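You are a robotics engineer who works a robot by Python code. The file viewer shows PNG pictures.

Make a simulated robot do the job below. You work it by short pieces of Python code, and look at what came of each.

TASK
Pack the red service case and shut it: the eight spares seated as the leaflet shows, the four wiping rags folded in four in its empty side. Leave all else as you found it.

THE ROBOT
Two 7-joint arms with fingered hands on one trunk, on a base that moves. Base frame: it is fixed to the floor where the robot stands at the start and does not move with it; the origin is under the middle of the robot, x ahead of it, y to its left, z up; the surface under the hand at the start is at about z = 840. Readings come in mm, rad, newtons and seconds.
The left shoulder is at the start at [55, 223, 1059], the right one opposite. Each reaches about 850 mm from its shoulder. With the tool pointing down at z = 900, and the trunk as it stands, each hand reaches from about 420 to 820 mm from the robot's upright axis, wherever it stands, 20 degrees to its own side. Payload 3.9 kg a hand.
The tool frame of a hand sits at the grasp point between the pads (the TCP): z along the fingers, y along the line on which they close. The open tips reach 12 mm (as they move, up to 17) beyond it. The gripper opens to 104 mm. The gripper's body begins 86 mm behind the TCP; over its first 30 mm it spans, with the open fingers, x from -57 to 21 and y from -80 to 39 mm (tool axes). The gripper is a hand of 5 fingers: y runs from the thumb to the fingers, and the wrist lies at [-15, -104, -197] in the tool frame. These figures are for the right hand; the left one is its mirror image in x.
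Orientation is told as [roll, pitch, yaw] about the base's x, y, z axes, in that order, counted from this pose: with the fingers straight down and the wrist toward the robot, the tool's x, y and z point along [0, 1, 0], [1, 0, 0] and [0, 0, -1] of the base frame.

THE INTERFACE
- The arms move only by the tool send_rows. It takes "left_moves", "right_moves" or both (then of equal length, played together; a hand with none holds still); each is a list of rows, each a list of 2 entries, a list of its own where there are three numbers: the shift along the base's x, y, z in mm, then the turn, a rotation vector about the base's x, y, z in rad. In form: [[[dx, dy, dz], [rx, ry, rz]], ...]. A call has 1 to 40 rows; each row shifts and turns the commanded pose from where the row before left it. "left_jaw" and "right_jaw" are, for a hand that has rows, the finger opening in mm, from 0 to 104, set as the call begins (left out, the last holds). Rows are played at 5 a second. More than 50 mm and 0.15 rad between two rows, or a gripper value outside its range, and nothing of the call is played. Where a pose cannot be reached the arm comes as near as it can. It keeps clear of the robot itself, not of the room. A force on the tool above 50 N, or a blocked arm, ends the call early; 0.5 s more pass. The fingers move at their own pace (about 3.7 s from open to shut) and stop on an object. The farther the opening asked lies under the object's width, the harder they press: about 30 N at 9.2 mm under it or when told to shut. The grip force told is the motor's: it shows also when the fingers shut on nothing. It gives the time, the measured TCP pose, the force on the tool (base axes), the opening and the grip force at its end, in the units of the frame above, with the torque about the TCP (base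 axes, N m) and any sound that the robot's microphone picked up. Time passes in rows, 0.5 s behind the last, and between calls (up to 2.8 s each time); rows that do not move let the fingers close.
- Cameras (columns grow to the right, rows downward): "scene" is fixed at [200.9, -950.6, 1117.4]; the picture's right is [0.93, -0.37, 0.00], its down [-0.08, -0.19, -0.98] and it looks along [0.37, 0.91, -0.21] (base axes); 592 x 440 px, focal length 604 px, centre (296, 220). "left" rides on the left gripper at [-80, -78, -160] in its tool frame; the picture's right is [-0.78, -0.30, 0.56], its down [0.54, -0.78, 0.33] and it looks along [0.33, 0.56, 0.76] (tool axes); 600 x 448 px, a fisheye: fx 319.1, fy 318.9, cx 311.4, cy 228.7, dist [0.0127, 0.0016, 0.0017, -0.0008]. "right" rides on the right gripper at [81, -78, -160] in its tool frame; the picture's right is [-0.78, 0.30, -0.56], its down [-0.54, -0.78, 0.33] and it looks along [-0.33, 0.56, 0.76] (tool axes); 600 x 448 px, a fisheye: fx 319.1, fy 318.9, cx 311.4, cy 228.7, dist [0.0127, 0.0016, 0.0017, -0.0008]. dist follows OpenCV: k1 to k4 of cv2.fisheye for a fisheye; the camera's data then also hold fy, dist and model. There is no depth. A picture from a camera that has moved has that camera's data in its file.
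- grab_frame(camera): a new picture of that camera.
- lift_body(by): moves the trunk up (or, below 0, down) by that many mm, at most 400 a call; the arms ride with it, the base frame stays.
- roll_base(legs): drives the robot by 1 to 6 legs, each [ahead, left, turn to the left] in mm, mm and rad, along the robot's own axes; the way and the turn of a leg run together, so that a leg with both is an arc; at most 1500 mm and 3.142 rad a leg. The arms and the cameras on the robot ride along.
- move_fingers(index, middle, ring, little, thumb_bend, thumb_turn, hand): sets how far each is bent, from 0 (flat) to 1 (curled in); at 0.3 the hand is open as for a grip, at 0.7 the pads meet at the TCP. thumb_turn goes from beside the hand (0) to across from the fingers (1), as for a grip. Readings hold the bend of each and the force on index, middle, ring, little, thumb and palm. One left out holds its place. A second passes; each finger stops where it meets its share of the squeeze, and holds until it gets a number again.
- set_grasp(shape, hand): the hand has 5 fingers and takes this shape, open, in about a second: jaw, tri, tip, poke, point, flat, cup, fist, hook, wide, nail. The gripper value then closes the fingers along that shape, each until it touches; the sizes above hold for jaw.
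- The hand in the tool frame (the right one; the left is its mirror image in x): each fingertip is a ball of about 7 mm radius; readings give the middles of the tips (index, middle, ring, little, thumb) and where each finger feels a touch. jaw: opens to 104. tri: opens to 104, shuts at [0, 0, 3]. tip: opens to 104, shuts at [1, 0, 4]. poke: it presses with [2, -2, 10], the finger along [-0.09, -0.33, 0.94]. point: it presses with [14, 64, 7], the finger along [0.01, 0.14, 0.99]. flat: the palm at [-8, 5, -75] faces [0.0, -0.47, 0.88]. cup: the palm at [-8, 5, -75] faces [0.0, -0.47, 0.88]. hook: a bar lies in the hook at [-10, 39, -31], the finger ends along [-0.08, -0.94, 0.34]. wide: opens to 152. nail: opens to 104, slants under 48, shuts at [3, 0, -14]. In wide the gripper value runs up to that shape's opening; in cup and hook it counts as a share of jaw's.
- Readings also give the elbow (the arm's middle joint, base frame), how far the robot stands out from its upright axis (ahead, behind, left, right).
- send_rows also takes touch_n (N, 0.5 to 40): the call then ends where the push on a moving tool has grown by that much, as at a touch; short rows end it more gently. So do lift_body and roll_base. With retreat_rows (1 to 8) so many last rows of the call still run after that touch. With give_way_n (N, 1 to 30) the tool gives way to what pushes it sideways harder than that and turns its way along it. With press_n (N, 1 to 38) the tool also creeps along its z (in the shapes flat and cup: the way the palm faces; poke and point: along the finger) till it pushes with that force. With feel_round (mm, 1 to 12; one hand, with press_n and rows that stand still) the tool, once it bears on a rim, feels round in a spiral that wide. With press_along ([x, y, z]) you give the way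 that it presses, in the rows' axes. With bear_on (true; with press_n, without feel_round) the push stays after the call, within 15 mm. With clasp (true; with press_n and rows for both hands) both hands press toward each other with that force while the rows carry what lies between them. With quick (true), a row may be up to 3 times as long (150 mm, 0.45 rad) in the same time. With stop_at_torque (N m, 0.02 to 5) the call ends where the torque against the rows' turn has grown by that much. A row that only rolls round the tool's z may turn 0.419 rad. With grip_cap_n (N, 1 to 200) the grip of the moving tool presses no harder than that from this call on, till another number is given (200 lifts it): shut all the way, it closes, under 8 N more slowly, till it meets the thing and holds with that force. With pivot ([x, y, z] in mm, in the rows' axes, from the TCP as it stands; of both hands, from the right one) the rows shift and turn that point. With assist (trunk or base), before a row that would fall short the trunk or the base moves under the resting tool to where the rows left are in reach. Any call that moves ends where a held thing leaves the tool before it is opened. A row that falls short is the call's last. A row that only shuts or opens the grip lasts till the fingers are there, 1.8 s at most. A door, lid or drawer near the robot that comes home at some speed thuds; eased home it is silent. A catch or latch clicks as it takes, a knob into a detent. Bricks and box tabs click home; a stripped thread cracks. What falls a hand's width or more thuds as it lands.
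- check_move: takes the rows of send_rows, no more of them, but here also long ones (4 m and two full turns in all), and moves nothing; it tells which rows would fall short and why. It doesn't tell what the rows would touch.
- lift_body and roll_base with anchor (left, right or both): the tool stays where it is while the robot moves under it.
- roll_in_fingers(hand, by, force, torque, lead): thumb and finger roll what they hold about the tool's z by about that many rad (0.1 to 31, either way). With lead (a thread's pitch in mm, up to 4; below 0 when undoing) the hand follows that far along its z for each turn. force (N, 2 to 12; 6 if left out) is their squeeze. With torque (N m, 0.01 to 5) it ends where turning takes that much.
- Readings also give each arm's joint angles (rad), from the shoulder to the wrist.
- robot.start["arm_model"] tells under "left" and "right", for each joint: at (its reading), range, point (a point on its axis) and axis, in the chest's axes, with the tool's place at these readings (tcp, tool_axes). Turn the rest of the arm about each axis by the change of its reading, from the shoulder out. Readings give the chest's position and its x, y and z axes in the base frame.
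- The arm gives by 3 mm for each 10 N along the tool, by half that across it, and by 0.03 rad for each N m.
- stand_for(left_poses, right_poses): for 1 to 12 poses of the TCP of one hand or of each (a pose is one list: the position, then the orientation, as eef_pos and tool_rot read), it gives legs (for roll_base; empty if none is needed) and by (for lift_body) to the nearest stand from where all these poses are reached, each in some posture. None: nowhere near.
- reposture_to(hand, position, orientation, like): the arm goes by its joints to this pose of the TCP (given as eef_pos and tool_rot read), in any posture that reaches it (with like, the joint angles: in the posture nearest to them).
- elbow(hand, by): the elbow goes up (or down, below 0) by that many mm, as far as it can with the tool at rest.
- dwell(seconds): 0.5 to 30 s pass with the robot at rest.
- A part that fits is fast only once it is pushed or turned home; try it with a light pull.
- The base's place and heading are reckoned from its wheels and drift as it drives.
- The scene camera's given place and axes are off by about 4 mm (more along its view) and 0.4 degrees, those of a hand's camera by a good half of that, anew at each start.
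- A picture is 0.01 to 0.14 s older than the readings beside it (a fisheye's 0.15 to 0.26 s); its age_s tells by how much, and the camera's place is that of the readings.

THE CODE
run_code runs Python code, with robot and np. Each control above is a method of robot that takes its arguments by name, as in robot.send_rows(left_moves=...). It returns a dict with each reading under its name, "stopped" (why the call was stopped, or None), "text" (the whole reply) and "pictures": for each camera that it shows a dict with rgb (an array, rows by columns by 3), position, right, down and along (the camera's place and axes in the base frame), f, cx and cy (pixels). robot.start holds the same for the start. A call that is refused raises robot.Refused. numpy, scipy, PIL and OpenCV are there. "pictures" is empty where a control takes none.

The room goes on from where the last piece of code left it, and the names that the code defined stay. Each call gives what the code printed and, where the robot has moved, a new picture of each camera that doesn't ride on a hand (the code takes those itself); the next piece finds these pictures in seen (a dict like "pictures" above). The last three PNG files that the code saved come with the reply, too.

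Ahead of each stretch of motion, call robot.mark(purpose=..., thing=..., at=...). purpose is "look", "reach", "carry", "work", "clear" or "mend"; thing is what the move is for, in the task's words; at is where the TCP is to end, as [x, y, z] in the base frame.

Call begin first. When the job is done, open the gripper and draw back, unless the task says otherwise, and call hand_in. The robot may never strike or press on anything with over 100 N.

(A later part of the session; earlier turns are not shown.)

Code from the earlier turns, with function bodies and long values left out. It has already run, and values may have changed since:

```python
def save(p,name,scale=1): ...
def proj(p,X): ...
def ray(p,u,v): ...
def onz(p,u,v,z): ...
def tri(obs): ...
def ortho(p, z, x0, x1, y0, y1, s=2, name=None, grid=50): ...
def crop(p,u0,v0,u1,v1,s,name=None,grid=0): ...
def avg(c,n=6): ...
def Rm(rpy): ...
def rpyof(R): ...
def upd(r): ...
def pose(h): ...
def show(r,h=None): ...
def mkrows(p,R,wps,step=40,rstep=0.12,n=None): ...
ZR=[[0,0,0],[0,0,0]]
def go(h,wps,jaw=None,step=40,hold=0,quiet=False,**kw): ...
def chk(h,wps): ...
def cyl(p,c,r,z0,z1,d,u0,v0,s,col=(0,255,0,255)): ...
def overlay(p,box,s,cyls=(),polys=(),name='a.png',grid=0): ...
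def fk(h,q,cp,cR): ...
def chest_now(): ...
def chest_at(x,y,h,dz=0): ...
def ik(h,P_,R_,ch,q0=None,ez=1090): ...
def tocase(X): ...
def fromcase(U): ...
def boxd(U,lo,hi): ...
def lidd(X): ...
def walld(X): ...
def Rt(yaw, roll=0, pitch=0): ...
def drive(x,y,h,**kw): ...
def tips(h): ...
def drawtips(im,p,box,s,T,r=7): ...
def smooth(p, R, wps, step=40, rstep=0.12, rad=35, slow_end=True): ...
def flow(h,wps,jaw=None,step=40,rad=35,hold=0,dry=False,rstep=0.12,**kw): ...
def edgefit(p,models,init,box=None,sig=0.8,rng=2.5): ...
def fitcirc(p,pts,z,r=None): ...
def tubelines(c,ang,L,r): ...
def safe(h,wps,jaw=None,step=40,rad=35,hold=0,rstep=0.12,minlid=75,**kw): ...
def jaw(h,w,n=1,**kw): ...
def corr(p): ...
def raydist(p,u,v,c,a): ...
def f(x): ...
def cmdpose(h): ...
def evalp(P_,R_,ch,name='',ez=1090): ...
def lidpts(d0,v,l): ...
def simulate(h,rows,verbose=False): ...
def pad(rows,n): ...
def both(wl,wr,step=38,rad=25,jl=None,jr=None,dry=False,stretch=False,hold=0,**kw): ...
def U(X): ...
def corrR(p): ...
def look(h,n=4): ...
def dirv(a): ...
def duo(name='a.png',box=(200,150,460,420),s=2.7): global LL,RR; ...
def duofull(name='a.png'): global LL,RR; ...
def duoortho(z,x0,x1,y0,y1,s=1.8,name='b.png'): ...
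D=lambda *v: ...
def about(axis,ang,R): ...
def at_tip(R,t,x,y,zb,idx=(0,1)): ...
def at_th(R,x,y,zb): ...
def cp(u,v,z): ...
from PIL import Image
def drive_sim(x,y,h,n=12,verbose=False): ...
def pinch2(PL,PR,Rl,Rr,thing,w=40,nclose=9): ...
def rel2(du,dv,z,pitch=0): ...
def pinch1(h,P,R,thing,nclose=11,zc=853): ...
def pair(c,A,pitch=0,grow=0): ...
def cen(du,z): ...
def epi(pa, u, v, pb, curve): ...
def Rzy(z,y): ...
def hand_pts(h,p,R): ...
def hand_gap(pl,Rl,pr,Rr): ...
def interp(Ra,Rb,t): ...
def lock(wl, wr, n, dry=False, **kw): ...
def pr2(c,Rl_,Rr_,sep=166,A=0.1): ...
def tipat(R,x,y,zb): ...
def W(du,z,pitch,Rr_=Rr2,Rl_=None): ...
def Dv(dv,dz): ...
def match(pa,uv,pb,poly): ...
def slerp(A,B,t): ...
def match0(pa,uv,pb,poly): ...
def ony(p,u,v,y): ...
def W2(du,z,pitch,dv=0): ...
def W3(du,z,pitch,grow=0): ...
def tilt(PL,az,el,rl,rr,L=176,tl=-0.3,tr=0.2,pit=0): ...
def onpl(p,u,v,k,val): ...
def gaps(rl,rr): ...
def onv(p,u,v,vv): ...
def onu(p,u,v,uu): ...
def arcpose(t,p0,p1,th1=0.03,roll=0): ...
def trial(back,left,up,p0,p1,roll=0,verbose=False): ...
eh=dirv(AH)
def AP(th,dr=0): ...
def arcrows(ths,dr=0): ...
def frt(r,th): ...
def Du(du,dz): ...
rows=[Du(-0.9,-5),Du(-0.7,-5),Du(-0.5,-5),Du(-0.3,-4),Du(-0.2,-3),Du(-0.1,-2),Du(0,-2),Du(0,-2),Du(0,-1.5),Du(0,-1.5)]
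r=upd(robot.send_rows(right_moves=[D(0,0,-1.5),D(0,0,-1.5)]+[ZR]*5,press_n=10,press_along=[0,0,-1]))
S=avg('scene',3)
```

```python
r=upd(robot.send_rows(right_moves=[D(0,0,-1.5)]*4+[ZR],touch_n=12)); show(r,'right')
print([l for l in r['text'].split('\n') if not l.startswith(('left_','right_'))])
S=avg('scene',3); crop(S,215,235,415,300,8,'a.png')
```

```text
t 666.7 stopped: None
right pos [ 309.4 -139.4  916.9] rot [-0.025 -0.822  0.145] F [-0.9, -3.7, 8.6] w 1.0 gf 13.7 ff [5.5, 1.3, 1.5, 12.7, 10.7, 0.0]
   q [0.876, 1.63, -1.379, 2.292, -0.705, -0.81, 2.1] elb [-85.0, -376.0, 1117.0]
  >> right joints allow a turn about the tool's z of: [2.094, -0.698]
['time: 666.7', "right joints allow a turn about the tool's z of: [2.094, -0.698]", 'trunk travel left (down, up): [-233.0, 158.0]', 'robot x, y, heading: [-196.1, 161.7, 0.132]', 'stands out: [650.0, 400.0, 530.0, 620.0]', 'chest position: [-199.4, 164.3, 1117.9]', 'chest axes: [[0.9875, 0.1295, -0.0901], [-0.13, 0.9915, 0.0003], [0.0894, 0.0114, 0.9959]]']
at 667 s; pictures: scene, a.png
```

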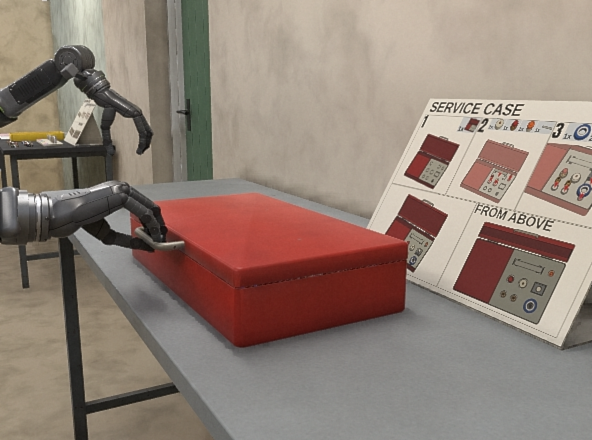

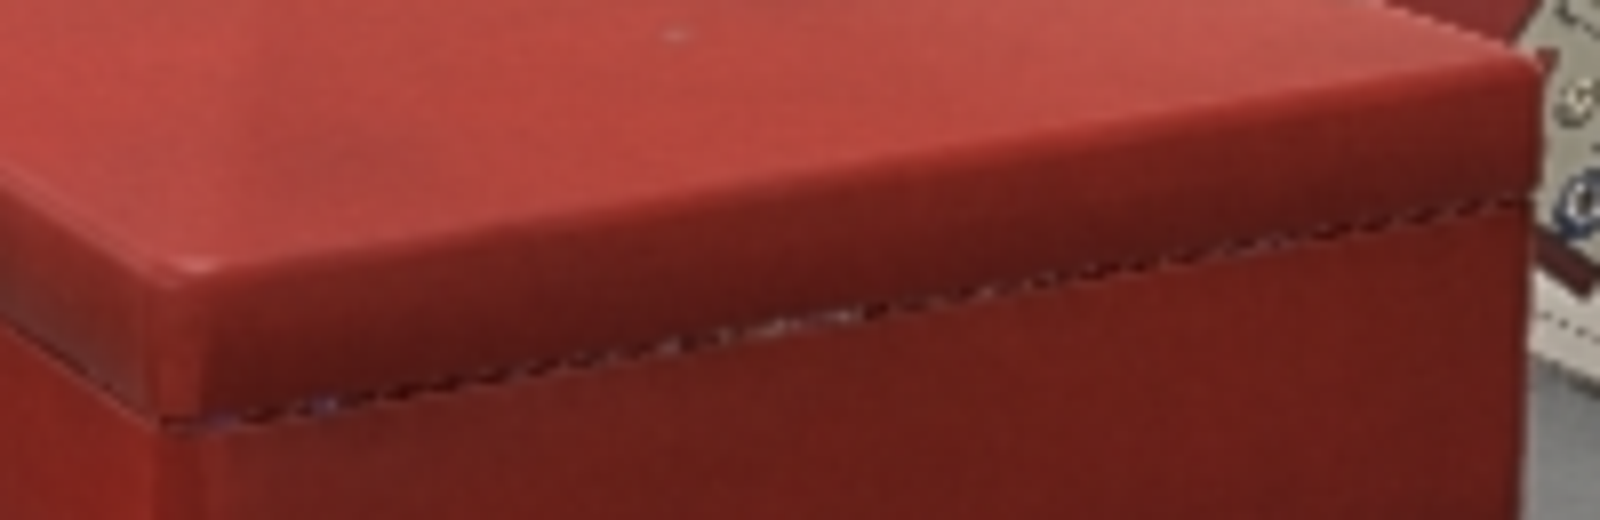

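```python
p,R=pose('right'); p0=p+[0,0,2]
w=[(p0-R[:,2]*34,R),(np.array([275,-175,1010.]),Rt(0.25,0,-0.6)),(np.array([270,-230,1070.]),Rt(0.4,0,-0.35))]
flow('right',w,step=22,rad=8,dry=True)
robot.mark(purpose='clear',thing='red service case',at=w[-1][0].tolist())
r=upd(robot.send_rows(right_moves=[D(0,0,3.5)]+[ZR]*3,right_jaw=24,grip_cap_n=200)); show(r,'right')
p,R=pose('right'); print(((tips('right')-p)@R).round(1))
```

```text
sim gaps: arm-lid 470 cam-lid 455 hand-lid 262 wall 545; end elbow [-165. -310. 1313.] [ 0.49  2.29 -0.65  1.99 -0.13  0.37  2.13]
9 every row is in reach
t 668.0 stopped: None
right pos [ 310.5 -137.3  911.9] rot [ 0.004 -0.81   0.129] F [-2.1, -0.5, -0.7] w 22.5 gf 0.1 ff [0.0, 2.2, 0.0, 0.1, 0.0, 0.1]
   q [0.876, 1.621, -1.382, 2.285, -0.702, -0.803, 2.115] elb [-83.0, -376.0, 1115.0]
  >> right joints allow a turn about the tool's z of: [1.92, -0.698]
[[  6.1  17.8   3.9]
 [-11.2  17.3   1.8]
 [-28.   19.6   0.3]
 [-42.9  22.4 -12. ]
 [  1.1 -18.9   2.9]]
at 668 s; pictures: scene
```

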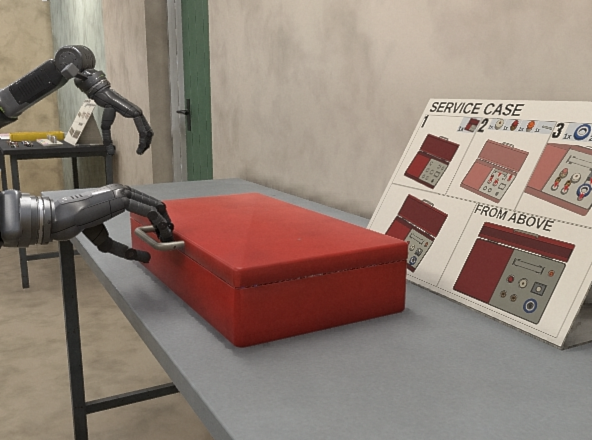

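```python
p,R=pose('right')
w=[(p-R[:,2]*12+R[:,1]*3,R),(p-R[:,2]*42+R[:,1]*5,R),(np.array([285,-210,1005.]),Rt(0.15,0,-0.55)),(np.array([290,-330,1060.]),Rt(0.1,0,-0.25))]
rows=mkrows(p,R,w[:2],8)
rows+=smooth(*w[1],w[2:],30,0.12,15)
simulate('right',rows,verbose=True); t=robot.check_move(right_moves=rows)['text'].split('\n')[0]; print(t)
if 'every row' in t:
    robot.mark(purpose='clear',thing='red service case',at=w[-1][0].tolist())
    r=upd(robot.send_rows(right_moves=rows[:6],touch_n=5)); show(r,'right')
    if r['stopped'] is None:
        r=upd(robot.send_rows(right_moves=rows[6:]+[ZR],right_jaw=70)); show(r,'right')
S=avg('scene',4); Image.fromarray(S['rgb'].astype(np.uint8)).resize((1184,880),Image.LANCZOS).save('b.png'); duofull('a.png')
```

```text
[ 307. -138.  917.] [454. 440. 247. 532.] [ -88. -375. 1119.] [ 0.88  1.64 -1.38  2.29 -0.7  -0.79  2.12]
[ 304. -138.  922.] [458. 444. 251. 535.] [ -92. -376. 1124.] [ 0.88  1.65 -1.37  2.31 -0.69 -0.79  2.11]
[ 299. -139.  928.] [464. 450. 256. 540.] [ -97. -376. 1129.] [ 0.89  1.68 -1.37  2.33 -0.68 -0.79  2.11]
[ 294. -140.  933.] [470. 456. 262. 546.] [-103. -377. 1134.] [ 0.89  1.7  -1.37  2.35 -0.67 -0.79  2.12]
[ 289. -140.  939.] [476. 462. 268. 551.] [-109. -377. 1140.] [ 0.89  1.73 -1.37  2.37 -0.67 -0.78  2.12]
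[ 284. -141.  944.] [482. 468. 274. 556.] [-115. -377. 1145.] [ 0.89  1.75 -1.36  2.39 -0.66 -0.78  2.12]
[ 284. -162.  963.] [485. 472. 278. 556.] [-137. -374. 1170.] [ 0.89  1.85 -1.24  2.38 -0.47 -0.61  2.06]
[ 285. -183.  981.] [489. 476. 282. 557.] [-152. -366. 1201.] [ 0.8   1.95 -1.07  2.34 -0.27 -0.46  1.99]
[ 285. -204. 1000.] [491. 479. 287. 558.] [-158. -353. 1240.] [ 0.66  2.06 -0.89  2.28 -0.12 -0.31  1.98]
[ 286. -228. 1013.] [492. 480. 291. 558.] [-159. -337. 1272.] [ 0.56  2.16 -0.8   2.2  -0.05 -0.17  2.01]
[ 287. -254. 1025.] [492. 479. 294. 558.] [-156. -322. 1297.] [ 0.48  2.23 -0.76  2.11 -0.01 -0.04  2.05]
[ 288. -279. 1037.] [491. 478. 298. 558.] [-149. -308. 1318.] [ 0.41  2.3  -0.72  2.01  0.02  0.09  2.08]
[ 289. -305. 1048.] [489. 475. 301. 558.] [-139. -295. 1334.] [ 0.33  2.35 -0.7   1.9   0.03  0.22  2.12]
[ 290. -330. 1060.] [486. 473. 304. 559.] [-126. -284. 1345.] [ 0.26  2.39 -0.69  1.78  0.04  0.35  2.16]
sim gaps: arm-lid 454 cam-lid 440 hand-lid 247 wall 532; end elbow [-126. -284. 1345.] [ 0.26  2.39 -0.69  1.78  0.04  0.35  2.16]
every row is in reach
t 671.1 stopped: None
right pos [ 286.4 -141.2  942.1] rot [ 0.004 -0.81   0.127] F [0.4, -0.5, -0.6] w 25.2 gf 0.1 ff [0.0, 0.0, 0.0, 0.0, 0.0, 0.0]
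   q [0.887, 1.742, -1.358, 2.395, -0.658, -0.791, 2.112] elb [-111.0, -378.0, 1144.0]
  >> right joints allow a turn about the tool's z of: [1.92, -0.698]
t 673.2 stopped: None
right pos [ 293.  -330.1 1057.5] rot [ 0.005 -0.244  0.103] F [0.2, -0.6, -0.8] w 68.8 gf 0.1 ff [0.0, 0.0, 0.1, 0.1, 0.0, 0.0]
   q [0.201, 2.438, -0.705, 1.777, 0.272, 0.37, 1.962] elb [-113.0, -273.0, 1357.0]
  >> right joints allow a turn about the tool's z of: [0.349, -6.109]
at 673 s; pictures: scene, b.png, a.png
```

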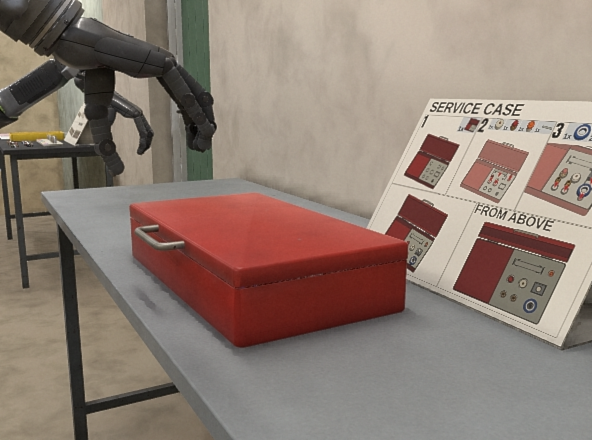

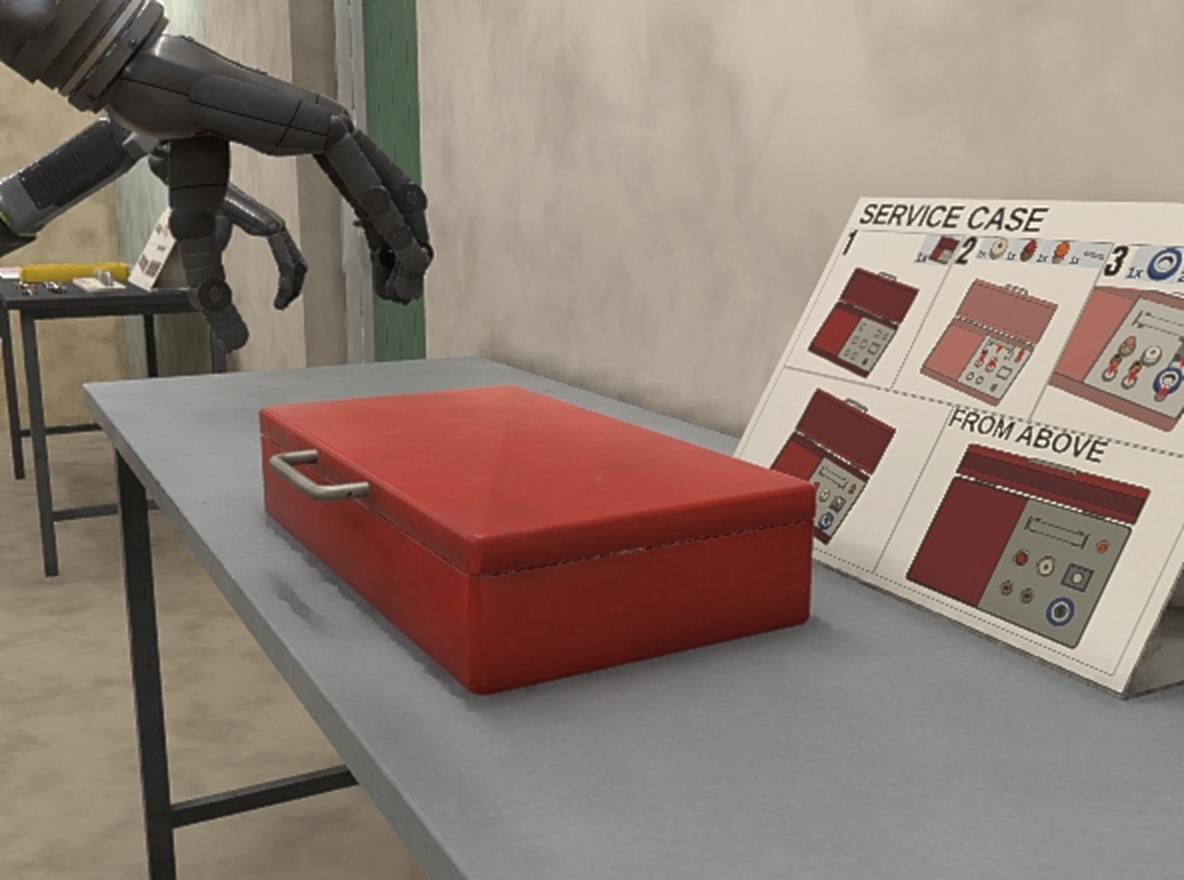

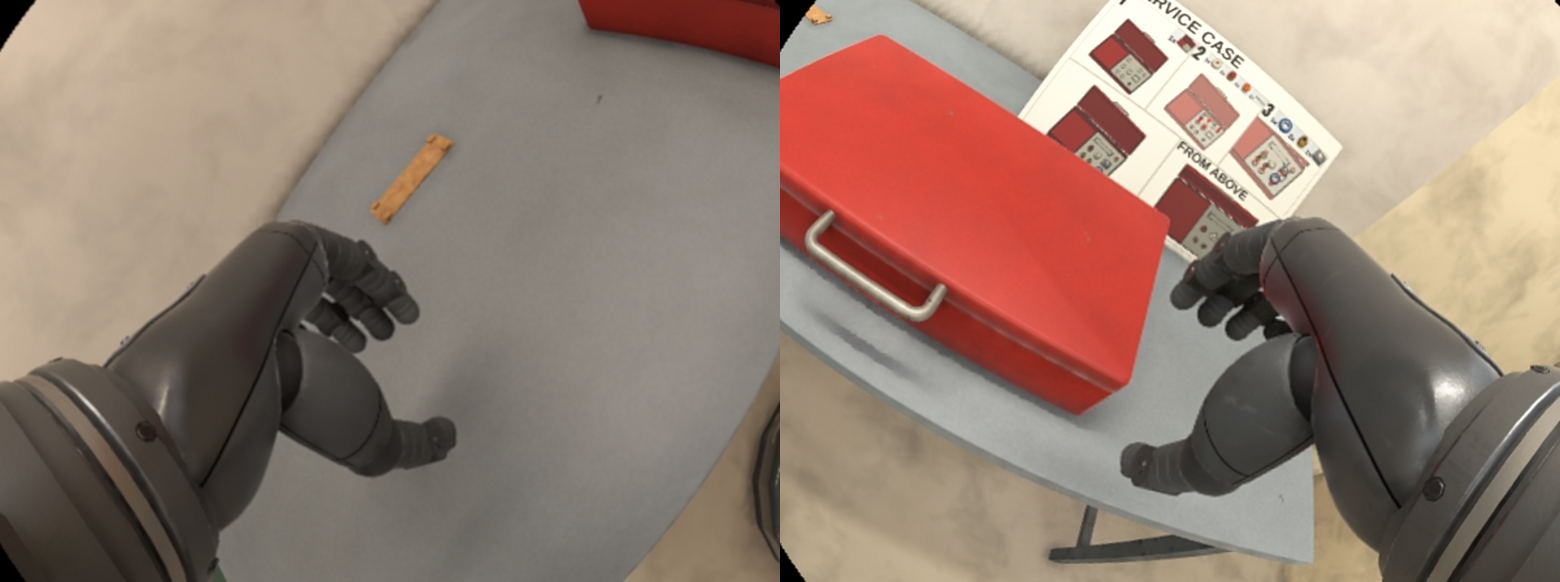

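```python
s0=robot.start['pictures']['scene']['rgb']; s1=S['rgb']
im=Image.new('RGB',(1184,440)); im.paste(Image.fromarray(np.asarray(s0).astype(np.uint8)),(0,0)); im.paste(Image.fromarray(s1.astype(np.uint8)),(592,0)); im.resize((1776,660),Image.LANCZOS).save('a.png')
```

```text
at 673 s; pictures: a.png
```

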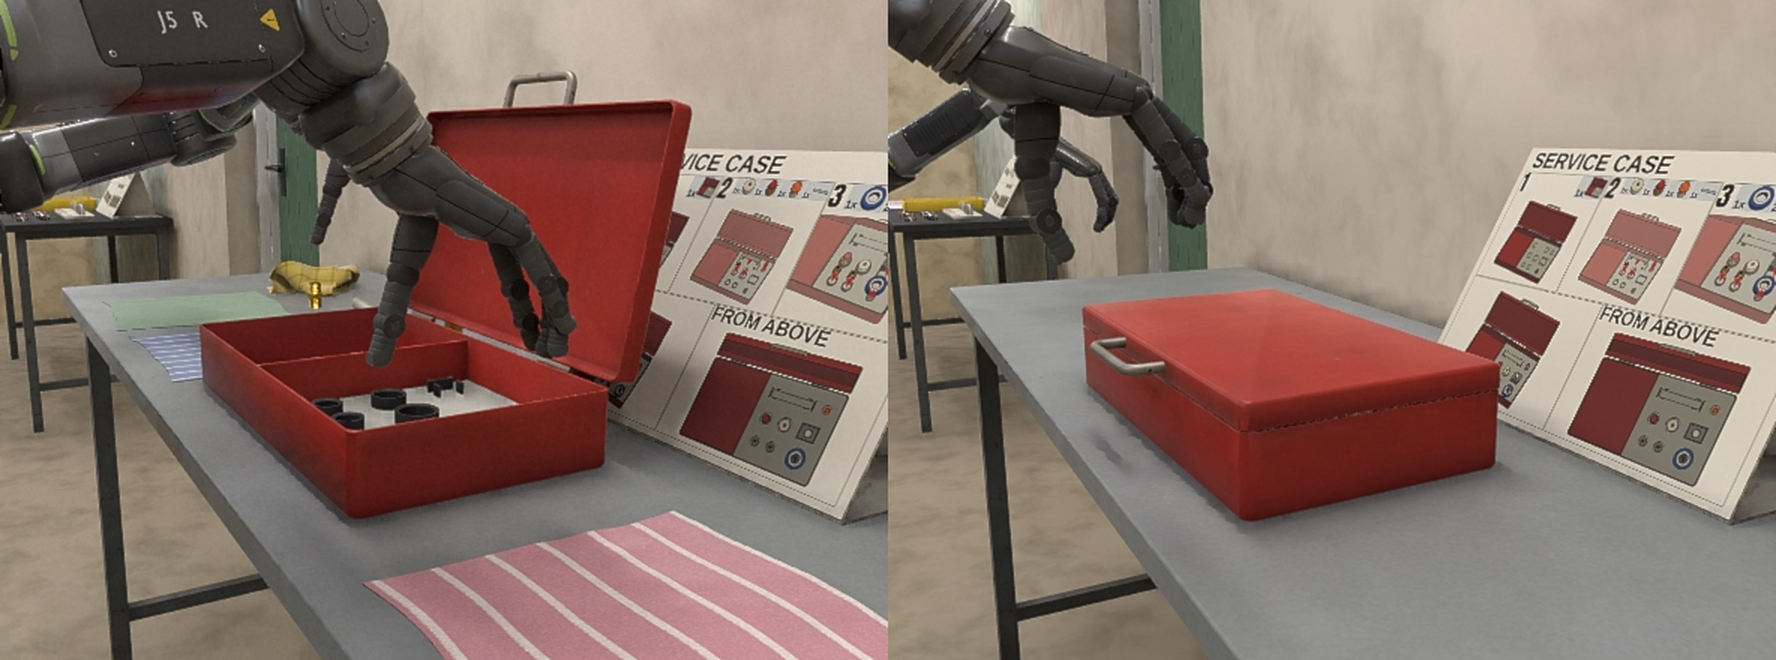

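Request:
hand_in()

```text
Handed in.
```

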